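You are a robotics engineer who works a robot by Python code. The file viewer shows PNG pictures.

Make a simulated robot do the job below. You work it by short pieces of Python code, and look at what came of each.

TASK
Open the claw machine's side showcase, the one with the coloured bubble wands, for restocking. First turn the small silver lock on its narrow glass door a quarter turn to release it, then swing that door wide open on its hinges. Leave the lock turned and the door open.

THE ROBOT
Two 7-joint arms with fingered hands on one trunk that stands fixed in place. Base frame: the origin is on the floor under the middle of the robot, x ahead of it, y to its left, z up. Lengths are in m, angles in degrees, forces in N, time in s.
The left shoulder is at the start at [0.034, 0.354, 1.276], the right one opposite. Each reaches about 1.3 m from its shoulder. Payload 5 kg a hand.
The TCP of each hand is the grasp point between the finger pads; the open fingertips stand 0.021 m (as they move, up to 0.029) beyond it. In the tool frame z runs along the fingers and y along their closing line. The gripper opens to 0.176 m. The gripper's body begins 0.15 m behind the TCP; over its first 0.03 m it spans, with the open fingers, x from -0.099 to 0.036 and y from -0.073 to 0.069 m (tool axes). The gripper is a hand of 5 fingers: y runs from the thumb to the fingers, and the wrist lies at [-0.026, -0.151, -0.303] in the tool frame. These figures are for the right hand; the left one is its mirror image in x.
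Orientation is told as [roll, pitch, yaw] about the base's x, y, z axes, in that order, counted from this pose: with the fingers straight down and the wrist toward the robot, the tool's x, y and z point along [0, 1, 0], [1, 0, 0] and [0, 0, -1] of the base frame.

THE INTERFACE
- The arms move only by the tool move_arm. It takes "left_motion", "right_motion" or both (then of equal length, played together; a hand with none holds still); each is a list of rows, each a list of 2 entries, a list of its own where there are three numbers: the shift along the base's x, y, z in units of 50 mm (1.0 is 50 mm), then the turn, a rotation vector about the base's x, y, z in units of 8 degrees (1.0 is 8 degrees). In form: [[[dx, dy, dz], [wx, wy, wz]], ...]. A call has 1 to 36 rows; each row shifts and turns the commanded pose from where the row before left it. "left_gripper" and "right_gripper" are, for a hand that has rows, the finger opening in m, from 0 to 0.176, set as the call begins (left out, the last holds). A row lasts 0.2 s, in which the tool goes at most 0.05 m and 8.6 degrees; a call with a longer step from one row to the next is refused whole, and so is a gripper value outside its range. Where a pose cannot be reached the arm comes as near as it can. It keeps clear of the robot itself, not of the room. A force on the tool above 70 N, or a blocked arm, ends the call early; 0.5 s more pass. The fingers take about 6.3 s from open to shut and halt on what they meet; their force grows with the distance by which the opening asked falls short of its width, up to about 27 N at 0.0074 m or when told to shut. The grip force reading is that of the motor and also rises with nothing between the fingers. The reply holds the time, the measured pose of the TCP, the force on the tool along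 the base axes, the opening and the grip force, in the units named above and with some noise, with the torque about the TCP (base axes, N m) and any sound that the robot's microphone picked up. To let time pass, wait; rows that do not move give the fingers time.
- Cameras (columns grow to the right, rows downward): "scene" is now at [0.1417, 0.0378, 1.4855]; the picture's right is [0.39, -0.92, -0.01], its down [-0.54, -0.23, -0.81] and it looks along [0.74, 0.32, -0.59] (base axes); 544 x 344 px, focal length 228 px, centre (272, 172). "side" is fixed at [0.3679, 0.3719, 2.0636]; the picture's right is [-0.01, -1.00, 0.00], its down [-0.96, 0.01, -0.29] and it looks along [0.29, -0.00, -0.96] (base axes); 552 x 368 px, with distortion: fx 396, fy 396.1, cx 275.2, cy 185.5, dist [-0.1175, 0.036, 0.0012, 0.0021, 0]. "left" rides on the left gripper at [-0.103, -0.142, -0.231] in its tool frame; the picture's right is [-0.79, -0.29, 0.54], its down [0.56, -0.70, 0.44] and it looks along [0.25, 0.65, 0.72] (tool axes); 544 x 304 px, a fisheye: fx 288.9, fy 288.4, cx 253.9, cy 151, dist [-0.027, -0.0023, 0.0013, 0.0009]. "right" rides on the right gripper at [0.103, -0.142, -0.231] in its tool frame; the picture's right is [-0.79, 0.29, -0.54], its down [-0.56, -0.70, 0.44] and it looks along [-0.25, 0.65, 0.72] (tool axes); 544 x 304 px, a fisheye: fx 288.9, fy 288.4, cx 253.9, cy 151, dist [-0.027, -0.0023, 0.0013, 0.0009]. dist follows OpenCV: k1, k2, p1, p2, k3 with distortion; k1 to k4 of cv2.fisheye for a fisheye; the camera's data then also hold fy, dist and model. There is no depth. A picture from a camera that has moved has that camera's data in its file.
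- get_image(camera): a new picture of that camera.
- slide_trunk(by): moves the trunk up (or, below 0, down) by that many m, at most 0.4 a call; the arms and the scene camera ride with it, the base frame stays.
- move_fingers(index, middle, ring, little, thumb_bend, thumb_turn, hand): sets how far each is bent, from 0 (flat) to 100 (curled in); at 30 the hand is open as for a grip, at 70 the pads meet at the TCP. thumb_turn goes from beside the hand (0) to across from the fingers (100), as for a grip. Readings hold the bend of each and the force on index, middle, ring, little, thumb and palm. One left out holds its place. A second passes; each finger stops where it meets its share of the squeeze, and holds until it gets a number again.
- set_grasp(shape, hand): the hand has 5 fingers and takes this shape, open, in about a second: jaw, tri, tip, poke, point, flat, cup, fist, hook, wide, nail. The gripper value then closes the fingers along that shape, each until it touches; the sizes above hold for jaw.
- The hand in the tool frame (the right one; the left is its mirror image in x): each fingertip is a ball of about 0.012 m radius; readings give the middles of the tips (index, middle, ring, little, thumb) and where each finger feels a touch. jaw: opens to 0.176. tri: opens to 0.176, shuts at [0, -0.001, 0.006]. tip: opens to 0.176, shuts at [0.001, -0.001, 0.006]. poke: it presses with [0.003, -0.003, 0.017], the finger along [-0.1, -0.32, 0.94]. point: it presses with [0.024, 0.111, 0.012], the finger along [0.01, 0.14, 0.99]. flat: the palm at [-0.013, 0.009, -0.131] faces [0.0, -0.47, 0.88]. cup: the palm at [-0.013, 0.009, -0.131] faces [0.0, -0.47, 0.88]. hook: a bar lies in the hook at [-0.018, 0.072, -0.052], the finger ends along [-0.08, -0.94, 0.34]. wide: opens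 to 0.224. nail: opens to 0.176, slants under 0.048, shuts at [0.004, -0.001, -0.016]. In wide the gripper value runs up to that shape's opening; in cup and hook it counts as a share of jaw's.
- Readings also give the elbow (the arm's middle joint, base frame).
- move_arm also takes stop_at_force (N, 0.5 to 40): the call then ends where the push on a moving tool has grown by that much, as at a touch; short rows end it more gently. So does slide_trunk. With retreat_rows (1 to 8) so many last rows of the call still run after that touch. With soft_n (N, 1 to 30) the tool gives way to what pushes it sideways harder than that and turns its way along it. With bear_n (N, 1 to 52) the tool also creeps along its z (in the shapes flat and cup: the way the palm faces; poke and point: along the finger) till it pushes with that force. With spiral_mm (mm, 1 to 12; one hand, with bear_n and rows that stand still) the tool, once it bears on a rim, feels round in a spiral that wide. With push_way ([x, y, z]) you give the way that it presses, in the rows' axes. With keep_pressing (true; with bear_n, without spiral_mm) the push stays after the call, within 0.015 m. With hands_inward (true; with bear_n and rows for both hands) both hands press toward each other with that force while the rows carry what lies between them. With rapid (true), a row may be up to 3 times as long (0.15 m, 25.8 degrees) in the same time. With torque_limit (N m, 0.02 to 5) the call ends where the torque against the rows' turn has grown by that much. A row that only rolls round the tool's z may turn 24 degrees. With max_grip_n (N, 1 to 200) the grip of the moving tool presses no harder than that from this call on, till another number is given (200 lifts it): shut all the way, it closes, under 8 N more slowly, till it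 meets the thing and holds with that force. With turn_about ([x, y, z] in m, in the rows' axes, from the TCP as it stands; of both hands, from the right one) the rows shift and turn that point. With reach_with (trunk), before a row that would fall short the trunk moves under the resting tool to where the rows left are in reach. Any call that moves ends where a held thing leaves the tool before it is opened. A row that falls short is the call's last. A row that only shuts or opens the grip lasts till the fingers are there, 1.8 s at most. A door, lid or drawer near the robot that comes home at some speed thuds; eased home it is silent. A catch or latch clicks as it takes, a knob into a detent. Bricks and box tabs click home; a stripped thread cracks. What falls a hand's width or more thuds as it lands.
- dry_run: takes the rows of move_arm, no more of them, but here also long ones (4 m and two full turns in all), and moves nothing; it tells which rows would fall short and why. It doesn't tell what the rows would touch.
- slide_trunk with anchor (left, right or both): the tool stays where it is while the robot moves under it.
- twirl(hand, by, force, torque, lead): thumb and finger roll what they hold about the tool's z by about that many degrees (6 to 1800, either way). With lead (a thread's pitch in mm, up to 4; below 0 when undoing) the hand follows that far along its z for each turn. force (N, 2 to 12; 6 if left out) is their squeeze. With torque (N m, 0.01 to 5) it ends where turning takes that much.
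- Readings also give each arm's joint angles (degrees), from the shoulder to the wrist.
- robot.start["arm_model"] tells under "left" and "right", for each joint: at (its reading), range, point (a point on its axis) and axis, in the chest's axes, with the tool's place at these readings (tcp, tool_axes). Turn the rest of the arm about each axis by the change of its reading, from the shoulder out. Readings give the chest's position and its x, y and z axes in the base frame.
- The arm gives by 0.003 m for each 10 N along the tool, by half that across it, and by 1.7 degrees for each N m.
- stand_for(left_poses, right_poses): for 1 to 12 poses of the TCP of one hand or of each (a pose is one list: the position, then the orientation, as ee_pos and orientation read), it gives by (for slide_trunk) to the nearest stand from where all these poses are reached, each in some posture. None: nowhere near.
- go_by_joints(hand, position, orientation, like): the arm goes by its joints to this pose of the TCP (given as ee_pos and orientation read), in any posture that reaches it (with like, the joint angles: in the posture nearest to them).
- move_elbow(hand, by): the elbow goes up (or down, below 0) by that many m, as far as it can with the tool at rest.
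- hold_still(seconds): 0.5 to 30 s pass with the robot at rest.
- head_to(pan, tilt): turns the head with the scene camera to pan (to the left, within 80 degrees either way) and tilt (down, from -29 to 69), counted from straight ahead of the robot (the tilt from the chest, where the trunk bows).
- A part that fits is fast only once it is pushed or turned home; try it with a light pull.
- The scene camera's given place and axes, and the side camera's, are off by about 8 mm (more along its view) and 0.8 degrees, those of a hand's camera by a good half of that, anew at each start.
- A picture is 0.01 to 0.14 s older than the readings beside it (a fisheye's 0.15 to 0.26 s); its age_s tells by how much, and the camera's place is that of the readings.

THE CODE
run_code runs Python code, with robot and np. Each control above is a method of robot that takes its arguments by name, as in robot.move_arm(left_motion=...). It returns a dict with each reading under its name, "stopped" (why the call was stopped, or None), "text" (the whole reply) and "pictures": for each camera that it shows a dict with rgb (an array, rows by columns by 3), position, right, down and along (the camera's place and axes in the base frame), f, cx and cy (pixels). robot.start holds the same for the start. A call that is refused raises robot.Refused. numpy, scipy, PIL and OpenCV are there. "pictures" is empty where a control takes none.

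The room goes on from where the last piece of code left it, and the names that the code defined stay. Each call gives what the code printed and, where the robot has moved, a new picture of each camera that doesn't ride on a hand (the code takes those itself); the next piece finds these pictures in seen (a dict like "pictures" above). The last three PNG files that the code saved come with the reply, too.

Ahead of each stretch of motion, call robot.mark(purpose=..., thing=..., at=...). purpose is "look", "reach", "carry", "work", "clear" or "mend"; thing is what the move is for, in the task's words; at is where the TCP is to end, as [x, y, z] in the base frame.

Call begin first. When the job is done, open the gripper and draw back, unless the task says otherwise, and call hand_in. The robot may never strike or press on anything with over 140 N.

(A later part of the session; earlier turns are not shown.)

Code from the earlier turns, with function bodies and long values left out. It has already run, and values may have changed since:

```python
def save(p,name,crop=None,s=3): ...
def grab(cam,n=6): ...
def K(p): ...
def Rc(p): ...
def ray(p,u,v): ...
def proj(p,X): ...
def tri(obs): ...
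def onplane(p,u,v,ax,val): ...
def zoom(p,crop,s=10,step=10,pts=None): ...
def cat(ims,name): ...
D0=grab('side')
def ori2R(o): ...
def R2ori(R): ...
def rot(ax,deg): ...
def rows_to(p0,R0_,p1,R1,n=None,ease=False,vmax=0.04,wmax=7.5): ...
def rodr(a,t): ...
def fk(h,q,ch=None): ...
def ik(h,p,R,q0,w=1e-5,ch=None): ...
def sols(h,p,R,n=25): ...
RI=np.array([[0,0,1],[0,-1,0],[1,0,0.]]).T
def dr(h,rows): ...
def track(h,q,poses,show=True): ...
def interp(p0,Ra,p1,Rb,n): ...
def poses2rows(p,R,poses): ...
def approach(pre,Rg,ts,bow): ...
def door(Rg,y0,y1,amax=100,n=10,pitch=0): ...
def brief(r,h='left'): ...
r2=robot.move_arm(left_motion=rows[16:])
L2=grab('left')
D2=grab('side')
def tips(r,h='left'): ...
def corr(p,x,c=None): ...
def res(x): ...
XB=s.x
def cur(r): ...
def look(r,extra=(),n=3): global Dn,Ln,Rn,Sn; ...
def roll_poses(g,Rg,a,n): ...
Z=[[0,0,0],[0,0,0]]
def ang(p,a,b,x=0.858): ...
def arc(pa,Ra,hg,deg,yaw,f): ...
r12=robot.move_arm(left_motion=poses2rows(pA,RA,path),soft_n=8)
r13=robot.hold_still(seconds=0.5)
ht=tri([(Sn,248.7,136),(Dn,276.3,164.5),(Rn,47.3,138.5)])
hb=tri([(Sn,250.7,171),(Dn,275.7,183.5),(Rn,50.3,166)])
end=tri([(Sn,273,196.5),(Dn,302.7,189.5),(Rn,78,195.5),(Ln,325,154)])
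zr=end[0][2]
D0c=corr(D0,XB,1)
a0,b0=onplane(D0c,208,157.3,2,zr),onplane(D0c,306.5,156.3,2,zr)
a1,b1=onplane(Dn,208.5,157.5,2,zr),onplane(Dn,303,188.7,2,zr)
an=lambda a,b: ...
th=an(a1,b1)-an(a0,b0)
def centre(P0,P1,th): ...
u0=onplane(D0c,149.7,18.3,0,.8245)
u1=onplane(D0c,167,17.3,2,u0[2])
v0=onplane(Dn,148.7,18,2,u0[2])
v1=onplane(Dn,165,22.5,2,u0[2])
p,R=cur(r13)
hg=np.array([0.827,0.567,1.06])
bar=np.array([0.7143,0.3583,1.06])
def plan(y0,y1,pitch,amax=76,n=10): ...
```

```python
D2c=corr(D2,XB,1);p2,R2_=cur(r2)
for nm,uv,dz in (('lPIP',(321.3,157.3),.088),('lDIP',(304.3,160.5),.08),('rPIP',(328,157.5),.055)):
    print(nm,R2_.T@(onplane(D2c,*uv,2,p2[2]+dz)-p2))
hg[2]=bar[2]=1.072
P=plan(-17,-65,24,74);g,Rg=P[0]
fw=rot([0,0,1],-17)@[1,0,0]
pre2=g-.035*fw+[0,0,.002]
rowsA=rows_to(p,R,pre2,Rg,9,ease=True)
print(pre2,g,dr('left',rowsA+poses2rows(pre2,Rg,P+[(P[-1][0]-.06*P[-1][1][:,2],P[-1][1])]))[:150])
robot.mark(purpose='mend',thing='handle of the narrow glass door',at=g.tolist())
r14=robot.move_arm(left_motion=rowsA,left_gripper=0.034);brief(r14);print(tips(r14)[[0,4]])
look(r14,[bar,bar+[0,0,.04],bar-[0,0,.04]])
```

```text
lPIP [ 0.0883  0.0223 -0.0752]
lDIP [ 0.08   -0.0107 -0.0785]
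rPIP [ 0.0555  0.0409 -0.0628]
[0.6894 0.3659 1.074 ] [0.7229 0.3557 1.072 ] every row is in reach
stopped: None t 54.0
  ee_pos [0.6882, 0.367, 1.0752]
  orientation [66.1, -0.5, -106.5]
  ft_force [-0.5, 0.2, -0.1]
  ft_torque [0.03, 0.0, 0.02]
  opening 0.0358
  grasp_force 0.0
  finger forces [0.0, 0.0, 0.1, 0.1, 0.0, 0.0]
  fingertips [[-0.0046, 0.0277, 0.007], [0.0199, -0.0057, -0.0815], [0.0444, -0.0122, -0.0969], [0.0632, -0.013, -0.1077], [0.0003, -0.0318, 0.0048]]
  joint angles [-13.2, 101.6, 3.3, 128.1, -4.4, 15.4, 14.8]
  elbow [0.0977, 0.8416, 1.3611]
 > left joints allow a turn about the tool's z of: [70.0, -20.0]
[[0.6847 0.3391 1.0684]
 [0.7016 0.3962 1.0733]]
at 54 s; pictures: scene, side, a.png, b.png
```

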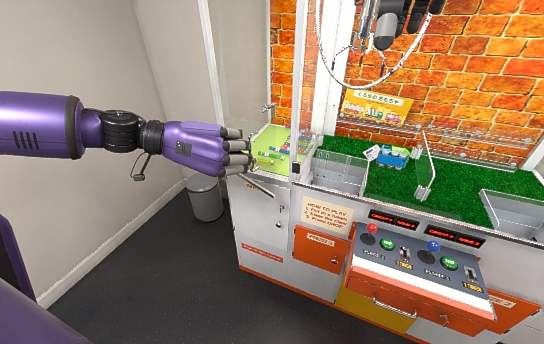

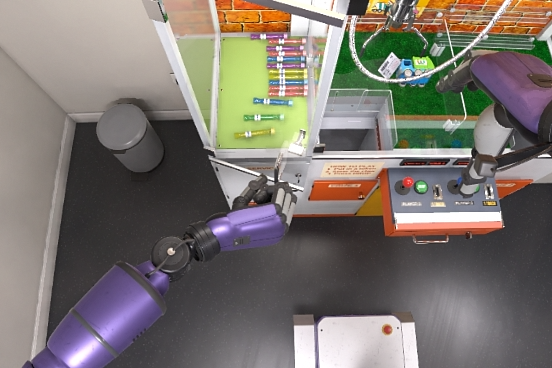

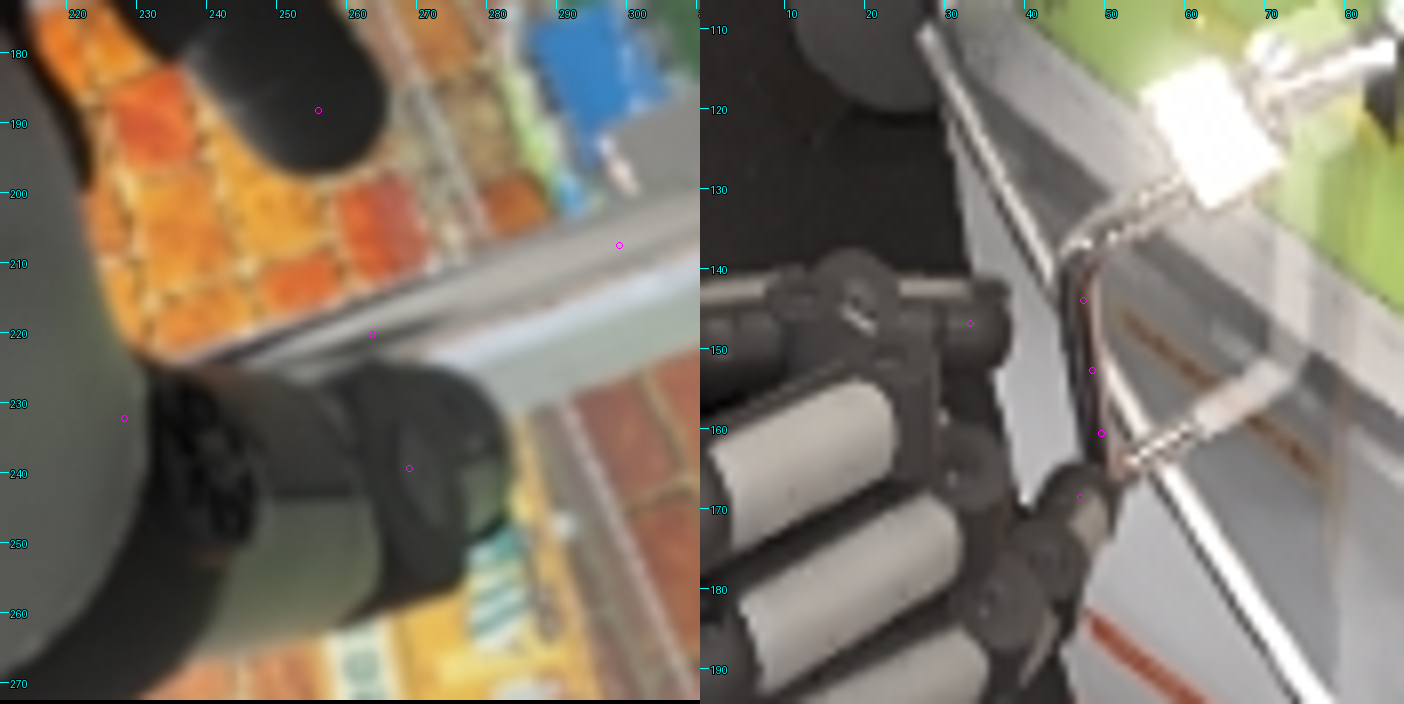

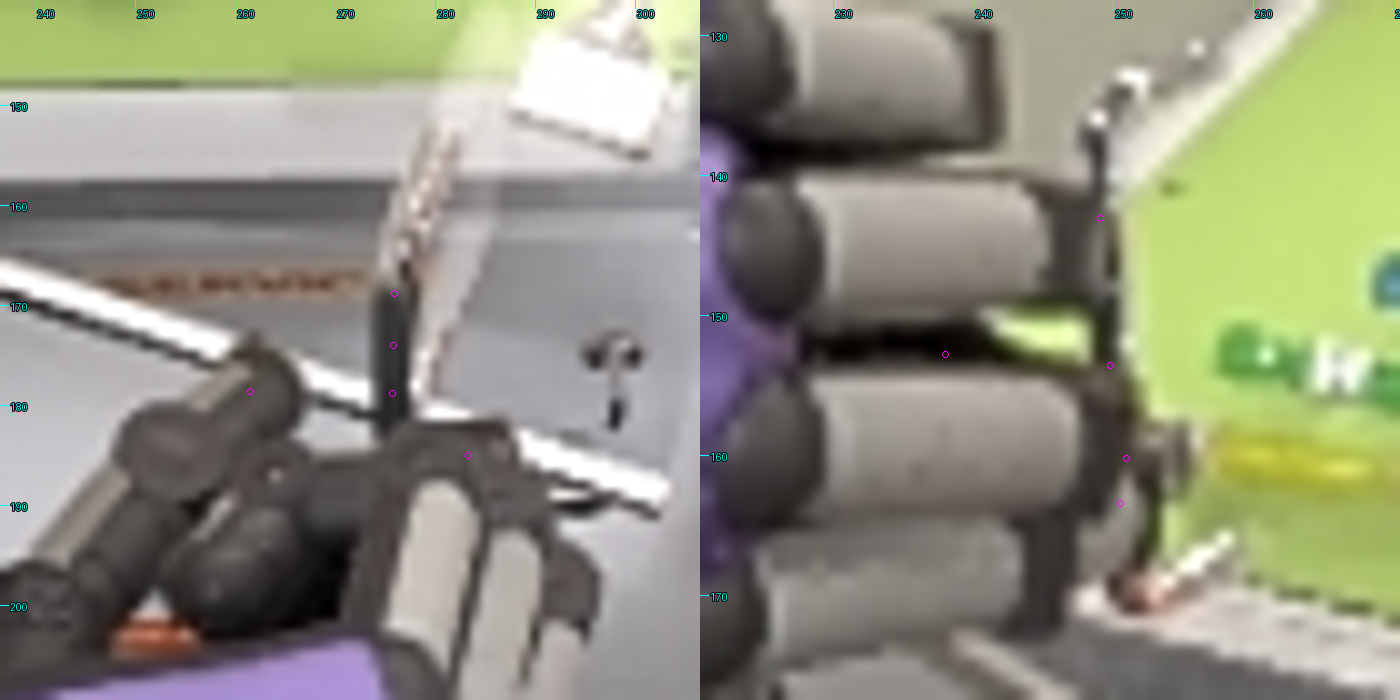

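```python
g2=g-0.0015*Rg[:,1]+0.001*fw
r15=robot.move_arm(left_motion=rows_to(pre2,Rg,g2,Rg,5),stop_at_force=4);print(r15['stopped'],r15['left_ee_pos'],r15['left_ft_force'],r15['left_finger forces'])
if r15['stopped'] is None:
    r16=robot.move_arm(left_motion=[Z],left_gripper=0.0);brief(r16);print(tips(r16)[[0,4]])
    look(r16,[bar])
```

```text
None [0.7223, 0.3594, 1.072] [-0.3, 0.3, 0.6] [0.0, 0.0, 0.1, 0.1, 0.0, 0.0]
stopped: None t 59.2
  ee_pos [0.7263, 0.3636, 1.0718]
  orientation [66.5, -0.6, -106.7]
  ft_force [6.3, 12.2, -1.1]
  ft_torque [-0.02, -0.01, -0.09]
  opening 0.0245
  grasp_force 26.8
  finger forces [6.6, 0.0, 0.0, 0.0, 18.3, 0.0]
  fingertips [[-0.0066, 0.0198, 0.0036], [0.0161, -0.0066, -0.1003], [0.0427, -0.01, -0.1117], [0.0648, -0.011, -0.1209], [-0.0002, -0.0036, 0.0013]]
  joint angles [-30.7, 103.8, 20.2, 123.4, 0.8, 15.8, 10.3]
  elbow [0.1355, 0.8342, 1.3662]
 > left_mean force: [1.82, 3.58, 0.03]
 > left_touch: [[-0.0077, 0.013, -0.0032], -, -, -, [-0.0019, 0.0038, -0.0081]]
 > right_mean force: [-0.22, 0.08, 0.0]
 > left joints allow a turn about the tool's z of: [70.0, -20.0]
[[0.7212 0.3444 1.0645]
 [0.7284 0.3667 1.0711]]
at 59 s; pictures: scene, side, a.png, b.png
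```

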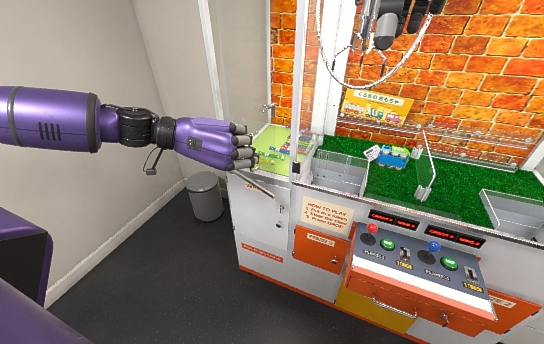

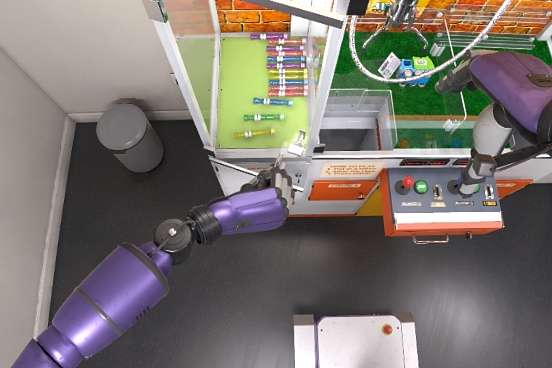

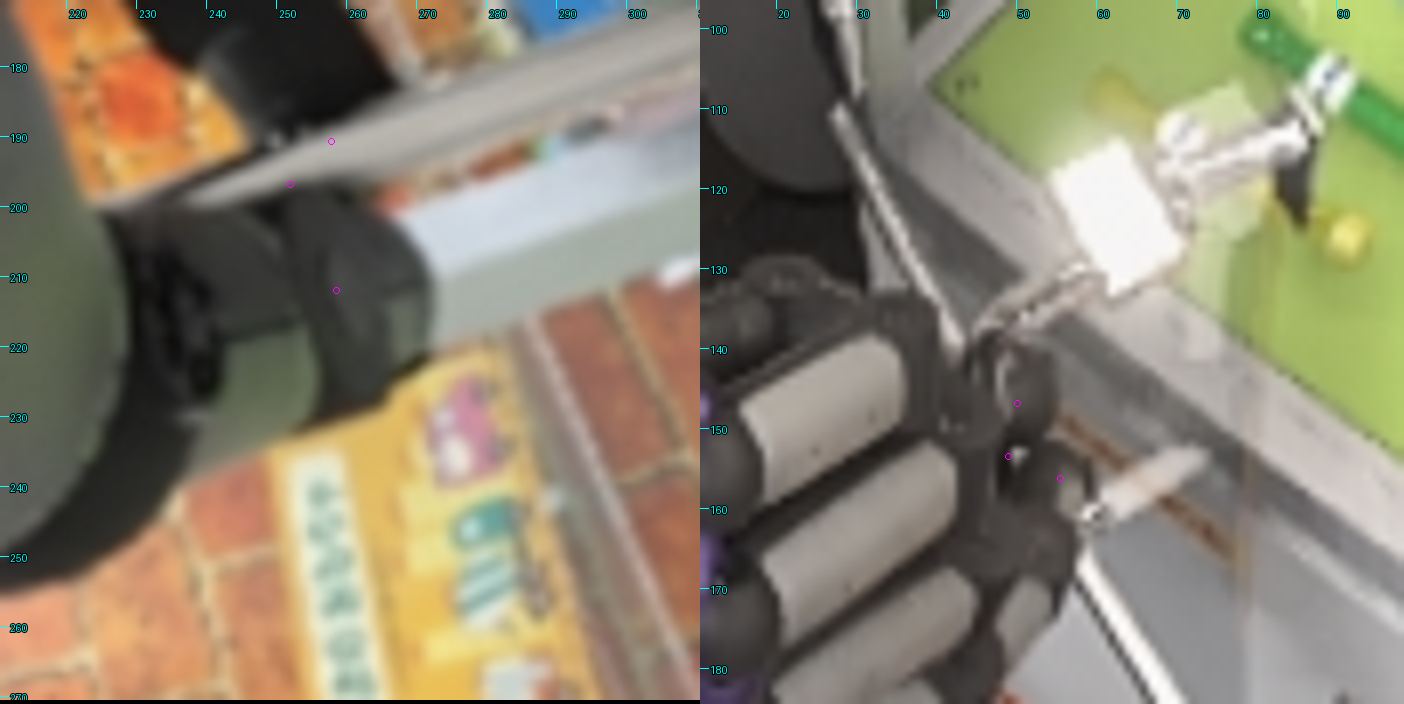

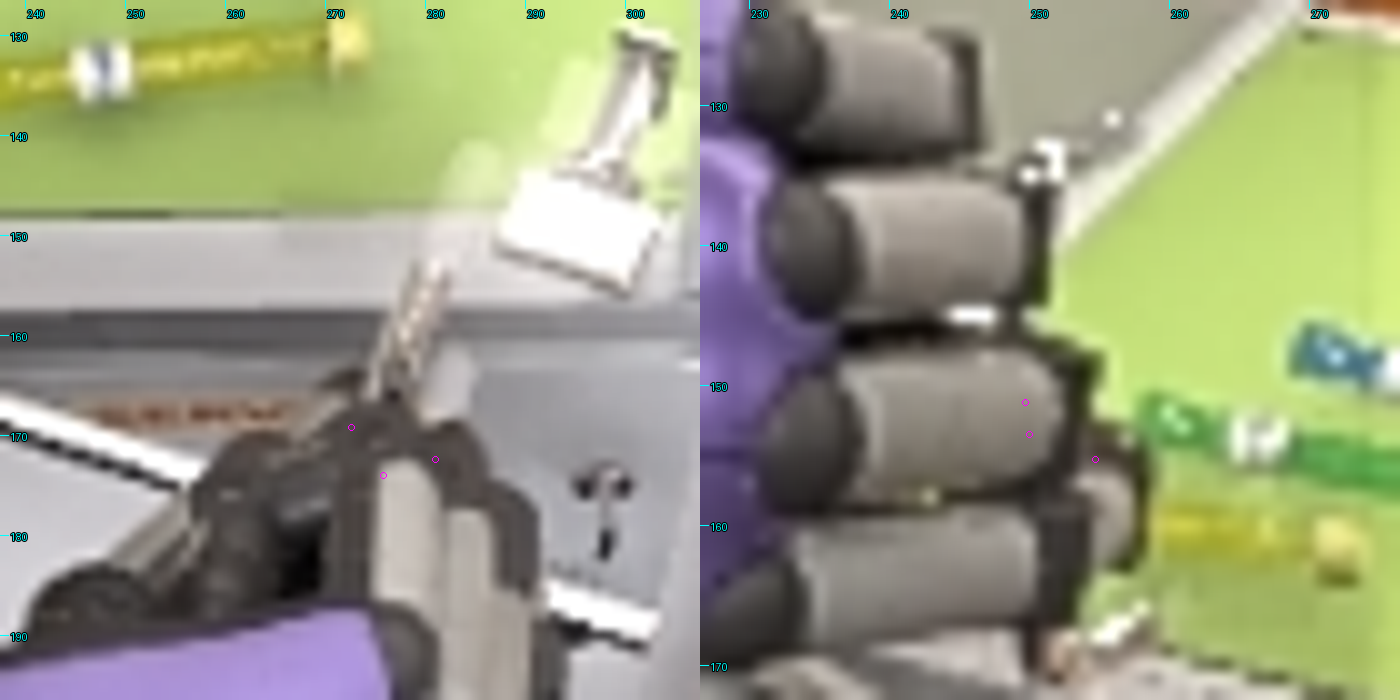

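```python
off=g2-0.004*Rg[:,1]-bar
AM_,YW=74.,-48.
def dpose(a,o=None):
    o=off if o is None else o
    Y=rot([0,0,1],YW*a/AM_);return hg+rot([0,0,1],-a)@(bar-hg)+Y@o,Y@Rg
def seg(a0,a1,f,o0,o1):
    ts=np.r_[0,np.cumsum(f)/np.sum(f)]
    P=[dpose(a0+(a1-a0)*t,o0+(o1-o0)*min(1,i/4)) for i,t in enumerate(ts)]
    return poses2rows(*P[0],P[1:])
def rad(r,a):
    e=rot([0,0,1],-a)@(bar-hg);e/=np.linalg.norm(e);t=rot([0,0,1],-90)@e;F=np.array(r['left_ft_force']);print('radial out',F@e,'along way',F@t,'cmd',dpose(a)[0])
robot.mark(purpose='work',thing='narrow glass door',at=dpose(74)[0].tolist())
r17=robot.move_arm(left_motion=seg(0,32,[.3,.5,.7]+[1]*15+[.7,.4],g2-bar,off));brief(r17);rad(r17,32)
look(r17,[hg+rot([0,0,1],-32)@(bar-hg)])
```

```text
stopped: stopped in row 19 (left hand): the held thing left the tool; the commanded pose is now the measured one t 64.0
  ee_pos [0.6398, 0.4461, 1.0711]
  orientation [66.2, -0.8, -127.3]
  ft_force [4.7, 1.7, 0.2]
  ft_torque [-0.02, 0.07, -0.03]
  opening 0.0103
  grasp_force 27.0
  finger forces [0.0, 0.0, 0.1, 0.0, 0.0, 0.1]
  fingertips [[-0.0029, 0.0173, 0.0027], [0.0151, -0.0041, -0.103], [0.0445, -0.0076, -0.1148], [0.0651, -0.0084, -0.1234], [0.0066, -0.0008, 0.0034]]
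  joint angles [-15.4, 85.2, 15.7, 111.3, -25.9, 58.1, 25.0]
  elbow [0.0567, 0.8511, 1.2346]
 > left joints allow a turn about the tool's z of: [130.0, -150.0]
 > stopped in row 19 (left hand): the held thing left the tool; the commanded pose is now the measured one
radial out -4.925877266154176 along way -0.8460101410653804 cmd [0.6321 0.448  1.072 ]
at 64 s; pictures: scene, side, a.png, b.png
```

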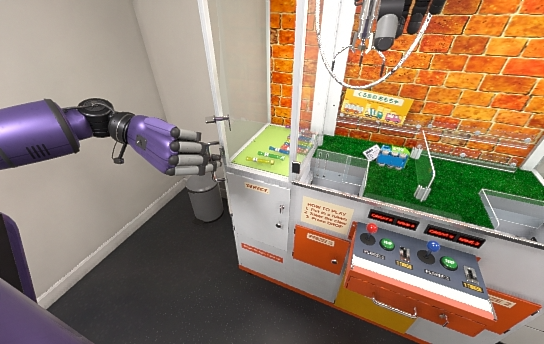

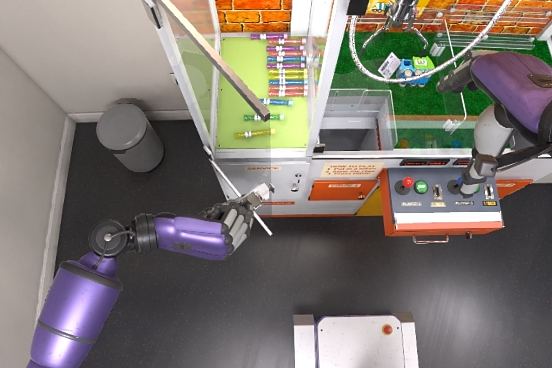

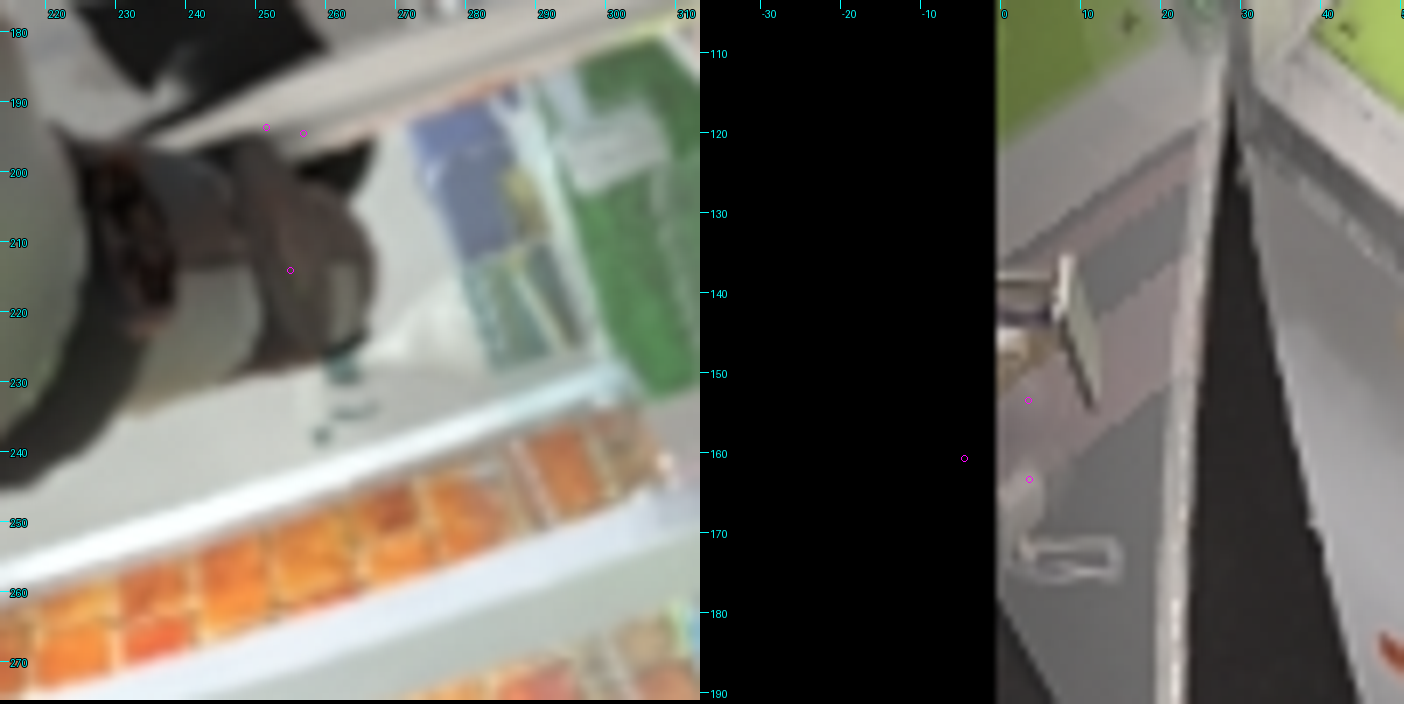

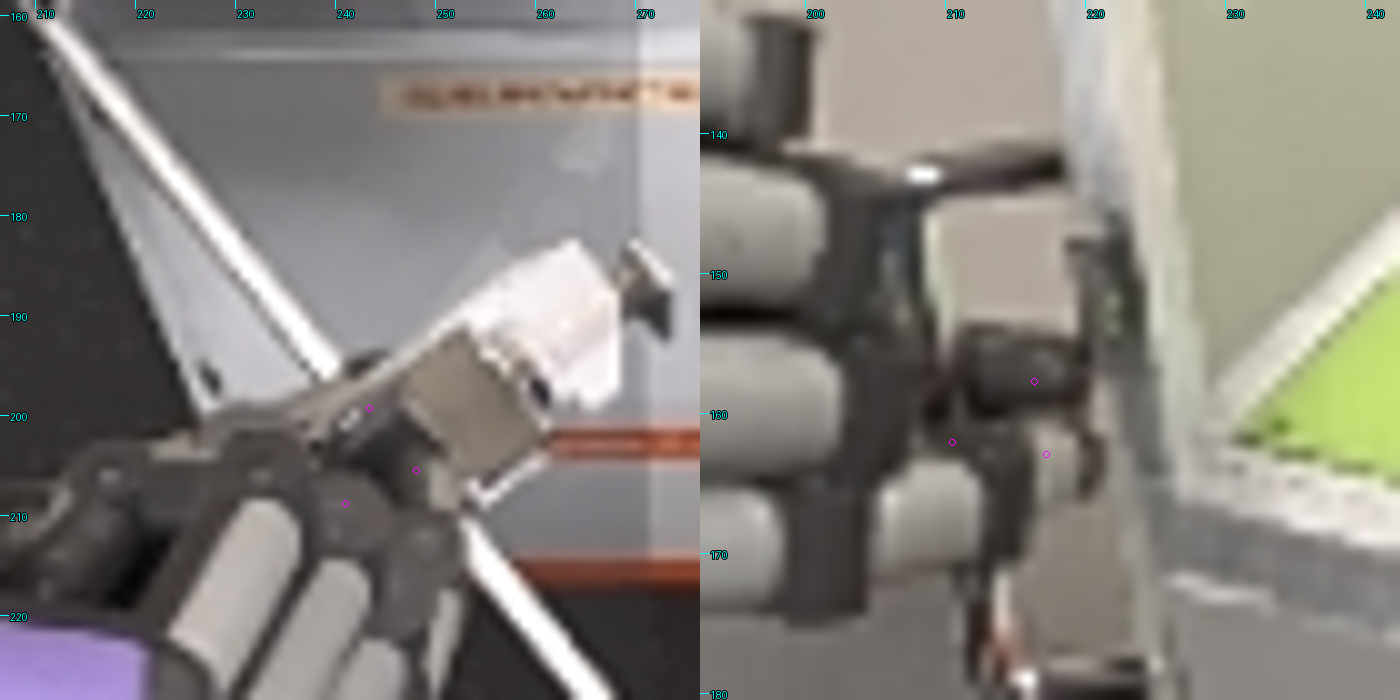

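```python
def doorang(a,b): return an(onplane(Dn,*a,2,zr),onplane(Dn,*b,2,zr))
th=doorang((212,160.5),(266,228));print(th)
Ct=np.array([-0.103,-0.142,-0.231])
p,R=cur(r17)
Rm=ori2R(r2['left_orientation']).T@Rc(L2)
ps=[]
for i in range(3):
    q=robot.get_image(camera='left')['pictures']['left'];Rq=Rc(q)@Rm.T;ps.append(q['position']-Rq@Ct)
print(ps);p=(np.mean(ps,0)+p)/2
a0=th-19.8
seat=np.array([0.002,0.007,-0.010])
o1=-Rg@seat;o1[2]=0
f=np.array([.5,.8]+[1]*20+[.7,.4]);ts=np.cumsum(f)/f.sum()
o0=rot([0,0,1],-YW*a0/AM_)@(p-(hg+rot([0,0,1],-a0)@(bar-hg)));print(o0,o1,off)
P=[dpose(a0+(76-a0)*t,o0+(o1-o0)*min(1,(i+1)/5)) for i,t in enumerate(ts)]
rowsB=poses2rows(p,dpose(a0)[1],P)
t=dr('left',rowsB+rows_to(P[-1][0],P[-1][1],P[-1][0]-.06*P[-1][1][:,2],P[-1][1],2));print(t)
if t.startswith('every'):
    robot.mark(purpose='work',thing='narrow glass door',at=P[-1][0].tolist())
    r18=robot.move_arm(left_motion=rowsB,stop_at_force=10);brief(r18);rad(r18,76)
    look(r18,[hg+rot([0,0,1],-76)@(bar-hg)])
```

```text
52.29537313418088
[array([0.6393, 0.4464, 1.0719]), array([0.6393, 0.4464, 1.0719]), array([0.6393, 0.4464, 1.0719])]
[ 0.0203  0.0022 -0.0005] [0.01   0.0043 0.    ] [0.0112 0.0023 0.    ]
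every row is in reach
stopped: stopped in row 3 (left hand): the held thing left the tool; the commanded pose is now the measured one t 65.0
  ee_pos [0.6272, 0.459, 1.0731]
  orientation [66.5, -0.7, -128.6]
  ft_force [-0.4, 1.6, -0.3]
  ft_torque [-0.01, 0.01, -0.02]
  opening 0.0004
  grasp_force 10.3
  finger forces [1.3, 0.0, 0.0, 0.0, 1.6, 0.0]
  fingertips [[-0.0027, 0.0175, 0.0074], [0.0166, -0.0076, -0.0823], [0.0435, -0.0115, -0.097], [0.0636, -0.0148, -0.108], [0.0, -0.0089, 0.0058]]
  joint angles [-19.4, 83.0, 21.3, 110.7, -27.6, 61.9, 25.7]
  elbow [0.0478, 0.8508, 1.2173]
 > left_touch: [[-0.0041, 0.0118, -0.0028], -, -, -, [-0.0024, 0.0012, -0.0039]]
 > left joints allow a turn about the tool's z of: [130.0, -150.0]
 > stopped in row 3 (left hand): the held thing left the tool; the commanded pose is now the measured one
radial out 0.7845642398921298 along way 1.4506753439286424 cmd [0.6063 0.6189 1.072 ]
at 65 s; pictures: scene, side, a.png, b.png
```

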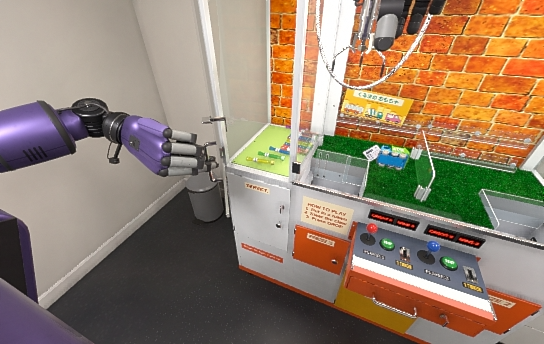

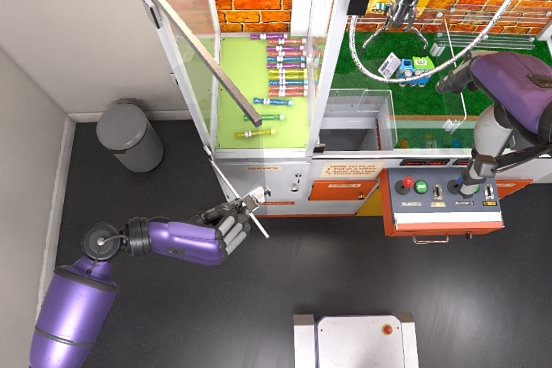

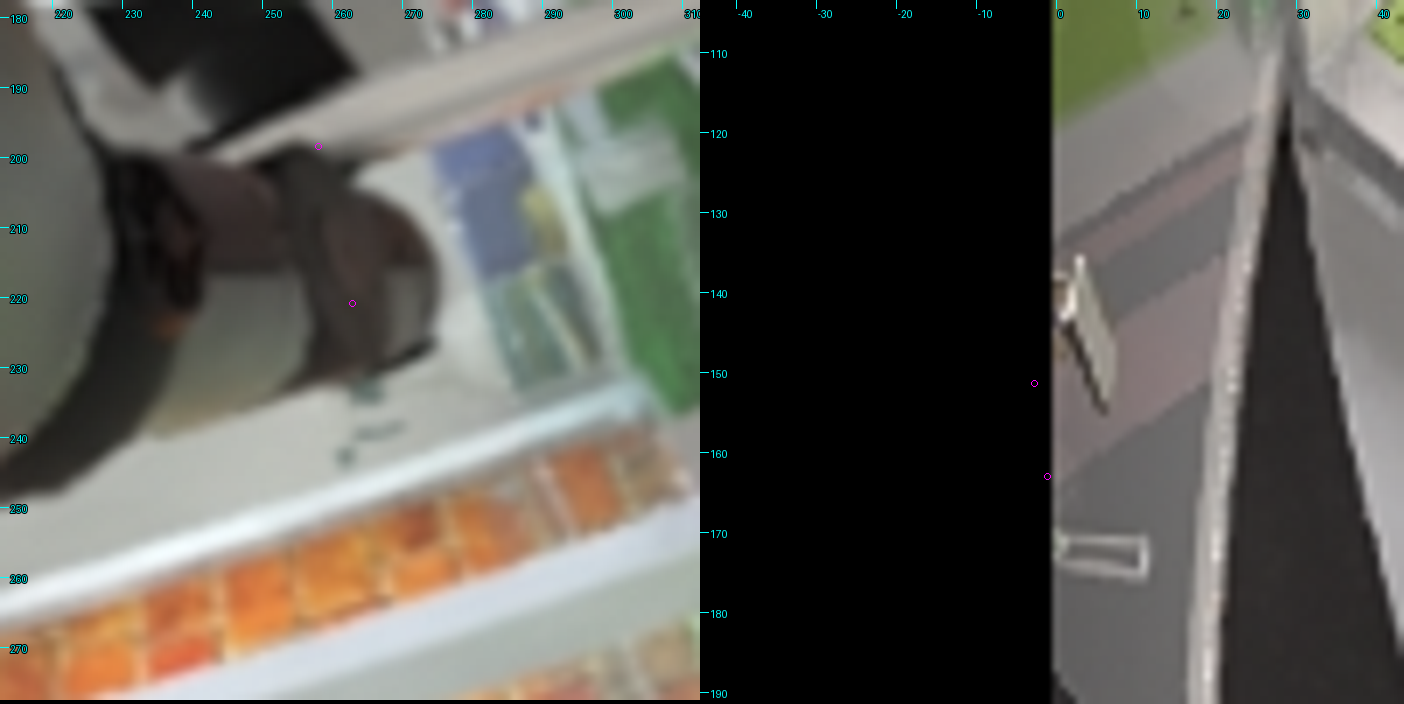

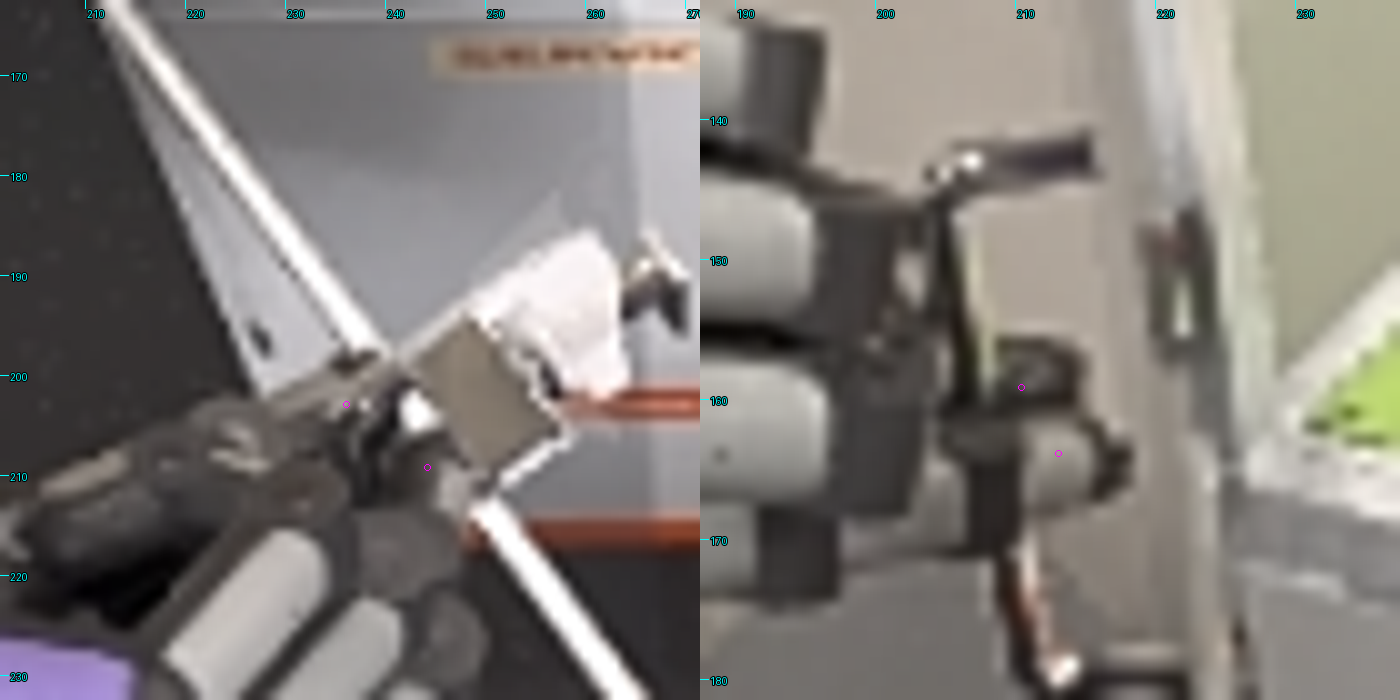

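```python
th=doorang((213.5,163.5),(262,228.5));print(th)
p,R=cur(r18)
a0=th-19.8
o0=rot([0,0,1],-YW*a0/AM_)@(p-(hg+rot([0,0,1],-a0)@(bar-hg)));print(o0)
o1=np.array([0.009,0.0035,0])
f=np.array([.5,.8]+[1]*19+[.7,.4]);ts=np.cumsum(f)/f.sum()
P=[dpose(a0+(76-a0)*t,o0+(o1-o0)*min(1,(i+1)/8)) for i,t in enumerate(ts)]
rowsB=poses2rows(p,dpose(a0)[1],P)
r19=robot.move_arm(left_motion=rowsB,stop_at_force=10);brief(r19);rad(r19,76)
look(r19,[hg+rot([0,0,1],-76)@(bar-hg)])
```

```text
54.0870900543961
[0.0097 0.005  0.0011]
stopped: None t 72.3
  ee_pos [0.6084, 0.6188, 1.0714]
  orientation [66.6, -0.7, -155.2]
  ft_force [4.8, -1.7, 1.6]
  ft_torque [0.01, 0.06, -0.01]
  opening 0.0004
  grasp_force 27.2
  finger forces [21.1, 0.0, 0.1, 0.0, 27.0, 0.1]
  fingertips [[-0.0021, 0.0139, 0.0067], [0.0147, -0.0045, -0.1031], [0.0446, -0.007, -0.1154], [0.0644, -0.0099, -0.1246], [0.0003, -0.0051, 0.0048]]
  joint angles [-44.4, 110.5, 21.4, 72.5, -3.7, 104.6, -14.4]
  elbow [0.1969, 0.8184, 1.3775]
 > left_touch: [[-0.0025, 0.0091, -0.0019], -, -, -, [-0.0021, 0.002, -0.0047]]
 > left joints allow a turn about the tool's z of: [200.0, -230.0]
radial out -5.071729956102933 along way -0.4555823222735273 cmd [0.6063 0.6189 1.072 ]
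at 72 s; pictures: scene, side, a.png, b.png
```

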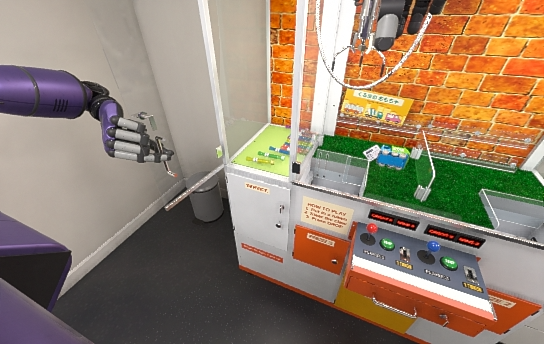

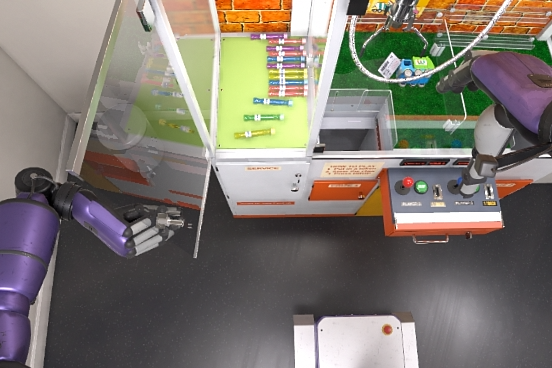

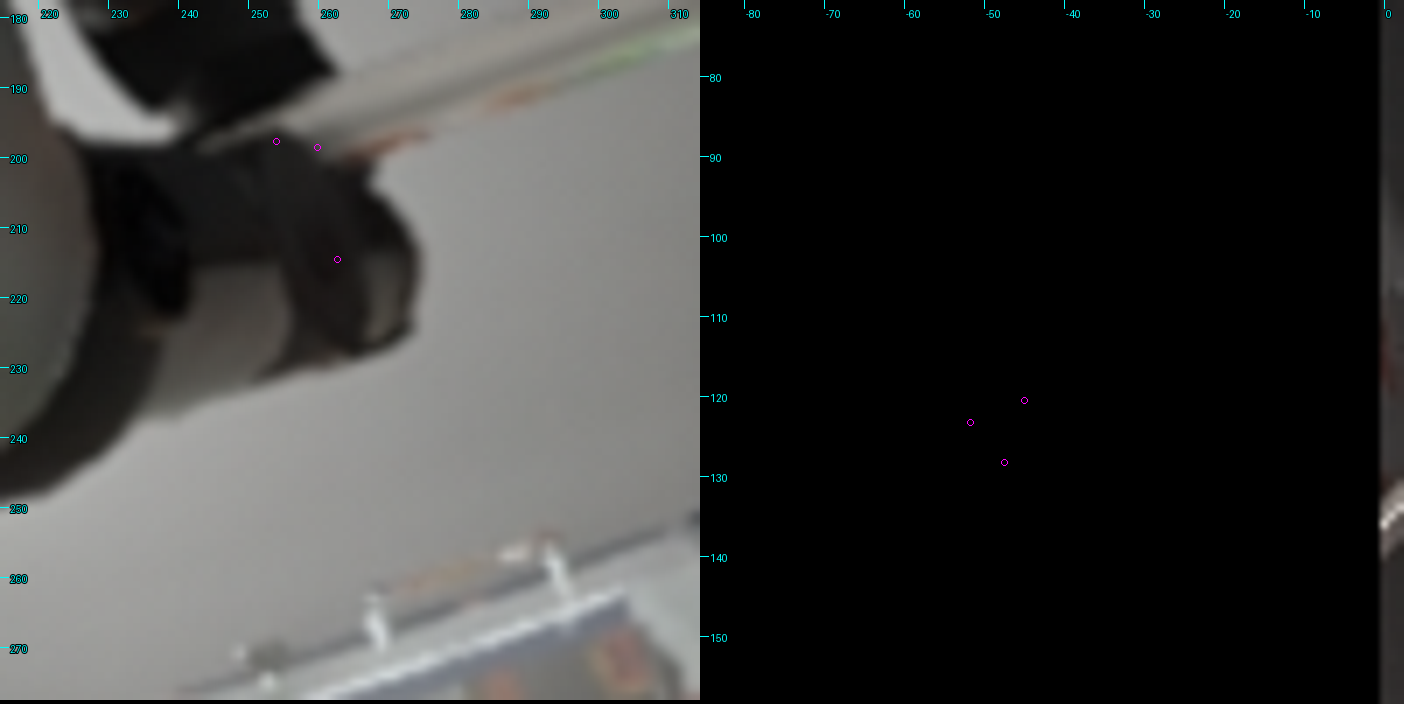

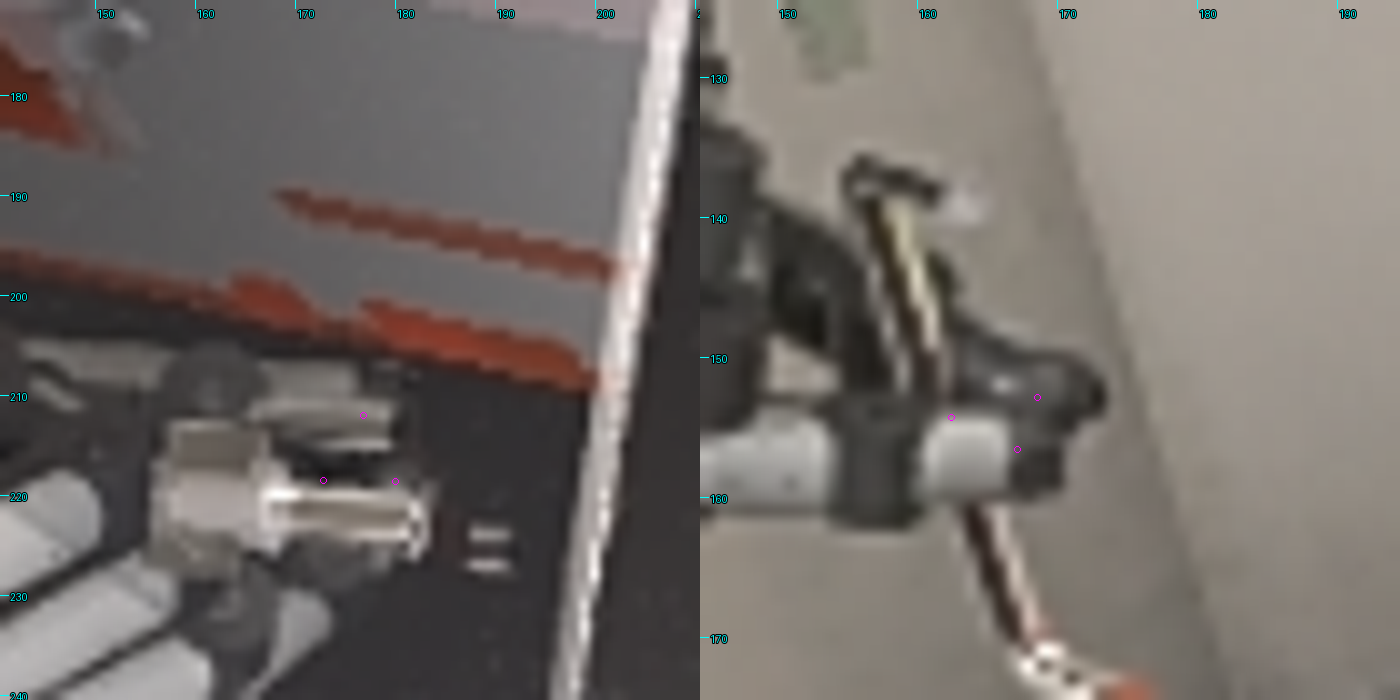

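```python
print(doorang((207.5,171),(197.3,240)))
p,R=P[-1]
fw=rot([0,0,1],YW*76/AM_)@[1,0,0]
q0=p-.003*fw+.002*R[:,1]
q1=p-.045*fw+.005*R[:,1]
endp=p-.12*fw+np.array([-.04,0.01,.03]);Re=rot([0,0,1],20)@R
path=[(q0+(q1-q0)*t,R) for t in (.15,.4,.7,1)]+interp(q1,R,endp,Re,7)
rowsC=poses2rows(q0,R,path)
t=dr('left',rows_to(p,R,q0,R,1)+rowsC);print(t,endp)
if t.startswith('every'):
    robot.mark(purpose='clear',thing='narrow glass door',at=endp.tolist())
    r20=robot.move_arm(left_motion=rows_to(p,R,q0,R,7),left_gripper=0.026);brief(r20)
    if r20['left_opening']>0.02:
        r21=robot.move_arm(left_motion=rowsC);brief(r21)
        Dn=corr(grab('side',3),XB,1);Sn=corr(grab('scene',3),XB,0);Ln=corr(grab('left',3),XB,2)
        cat([zoom(Dn,(130,140,230,270),7,10),zoom(Sn,(120,95,230,225),7,10)],'a.png');save(Ln,'b.png',None,2)
```

```text
96.05466777908545
every row is in reach [0.4875 0.7223 1.102 ]
stopped: None t 76.7
  ee_pos [0.6033, 0.6198, 1.0727]
  orientation [66.6, -0.9, -155.4]
  ft_force [0.0, -0.7, -0.1]
  ft_torque [0.03, 0.04, 0.0]
  opening 0.0317
  grasp_force 0.1
  finger forces [0.0, 0.0, 0.0, 0.1, 0.0, 0.0]
  fingertips [[-0.0092, 0.0288, 0.008], [0.0219, -0.0062, -0.0819], [0.0431, -0.0134, -0.097], [0.0631, -0.0144, -0.1081], [-0.0005, -0.0261, 0.0048]]
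  joint angles [-44.0, 110.1, 21.2, 72.6, -4.0, 105.0, -14.4]
  elbow [0.1935, 0.8173, 1.3751]
 > left joints allow a turn about the tool's z of: [200.0, -230.0]
stopped: None t 80.0
  ee_pos [0.4874, 0.7209, 1.1026]
  orientation [66.5, -0.5, -135.3]
  ft_force [-0.3, -0.7, -0.1]
  ft_torque [0.03, 0.06, 0.0]
  opening 0.029
  grasp_force 0.0
  finger forces [0.1, 0.0, 0.0, 0.0, 0.0, 0.1]
  fingertips [[-0.011, 0.0264, 0.0083], [0.0228, -0.0073, -0.0816], [0.0441, -0.0129, -0.0972], [0.0631, -0.0144, -0.1081], [-0.0005, -0.0261, 0.0048]]
  joint angles [-24.1, 69.1, 48.4, 85.9, -34.7, 109.0, 26.6]
  elbow [-0.0133, 0.8293, 1.1301]
 > left joints allow a turn about the tool's z of: [210.0, -150.0]
at 80 s; pictures: scene, side, a.png, b.png
```

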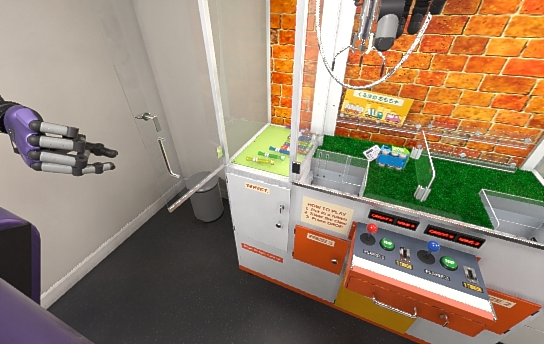

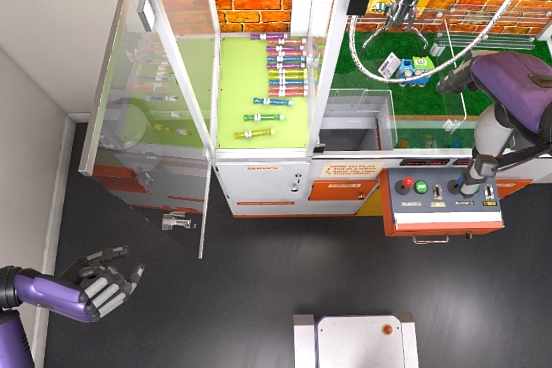

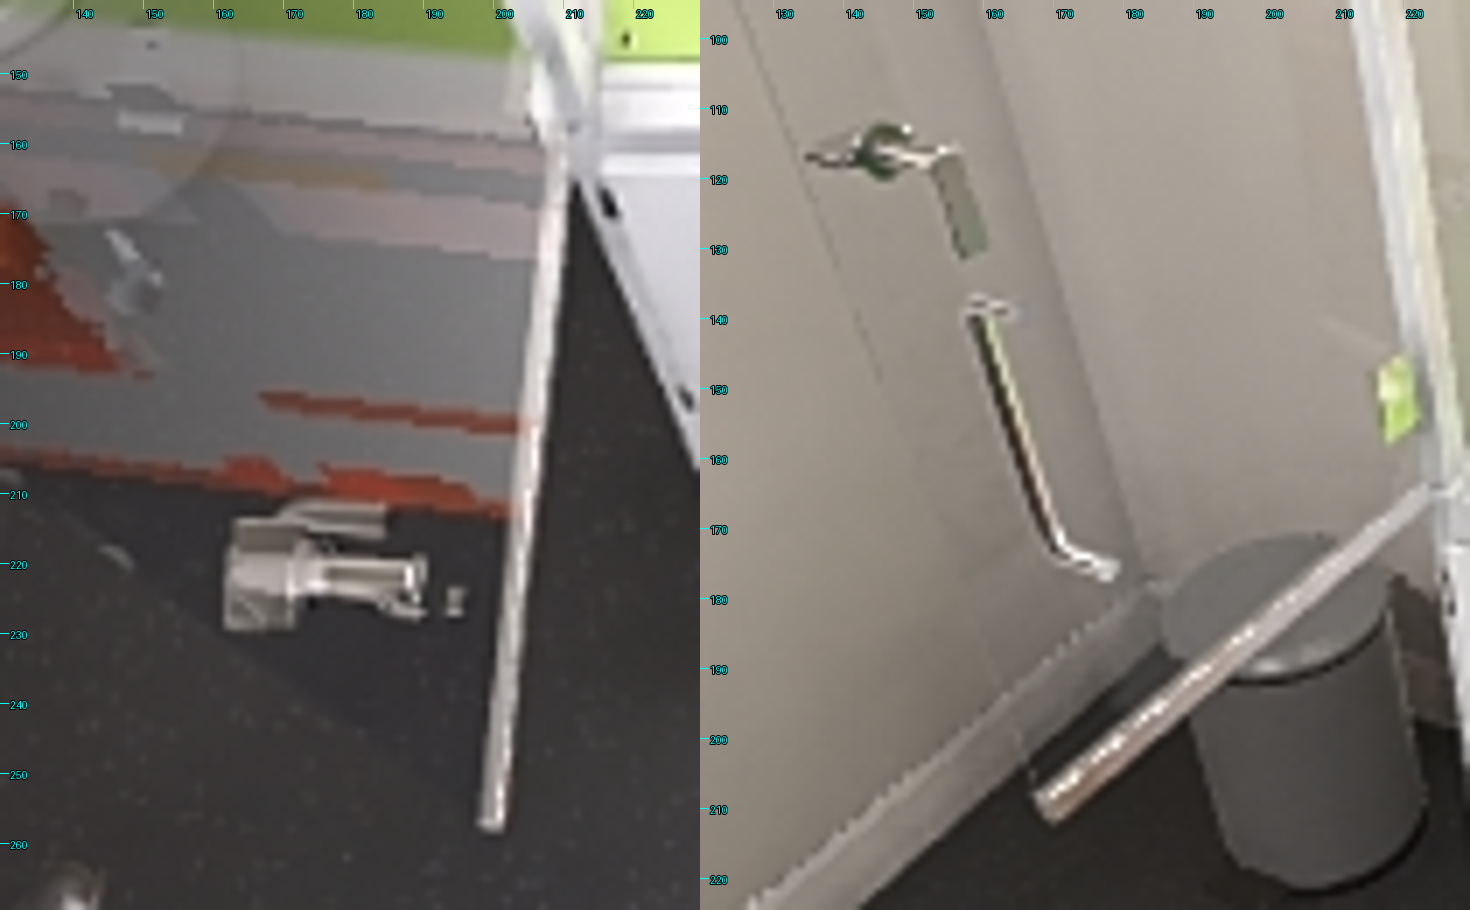

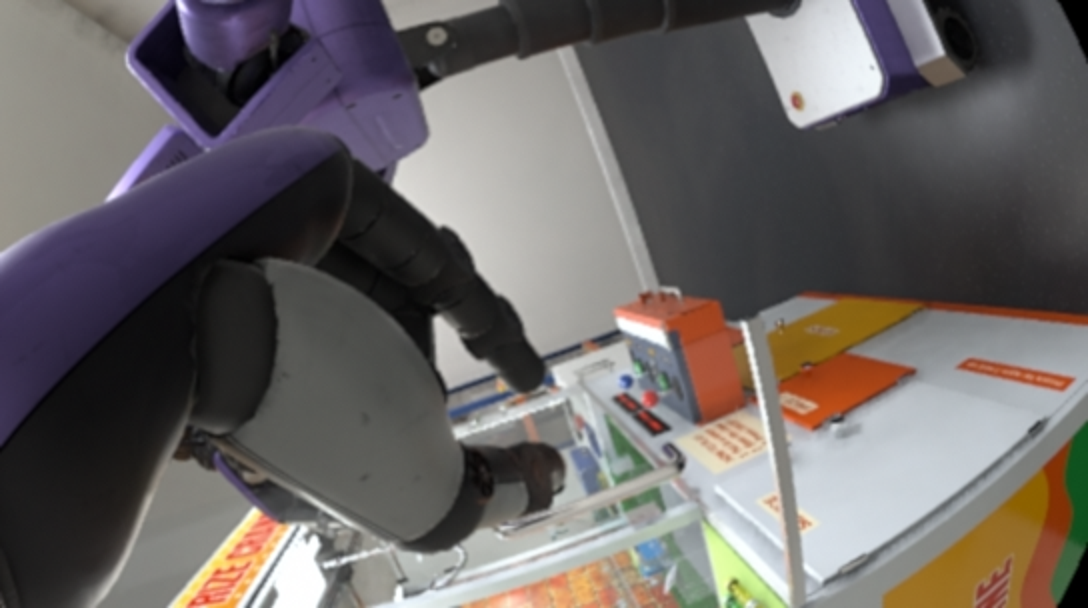

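```python
print(doorang((208.3,170),(199.7,256)))
robot.hold_still(seconds=2)
Df=corr(grab('side',3),XB,1)
def rail(p,v):
    a=p['rgb'][v-2:v+3,192:212].astype(float).mean((0,2));a=np.clip(a-a.min()-25,0,None);return 192+(a*np.arange(20)).sum()/a.sum()
print([(round(rail(Dn,v),2),round(rail(Df,v),2)) for v in (240,252)])
cat([zoom(D0,(90,0,520,270),2,50),zoom(Df,(90,0,520,270),2,50)],'a.png')
```

```text
93.53645356118727
[(np.float64(201.57), np.float64(201.57)), (np.float64(200.5), np.float64(200.5))]
at 82 s; pictures: scene, side, a.png
```

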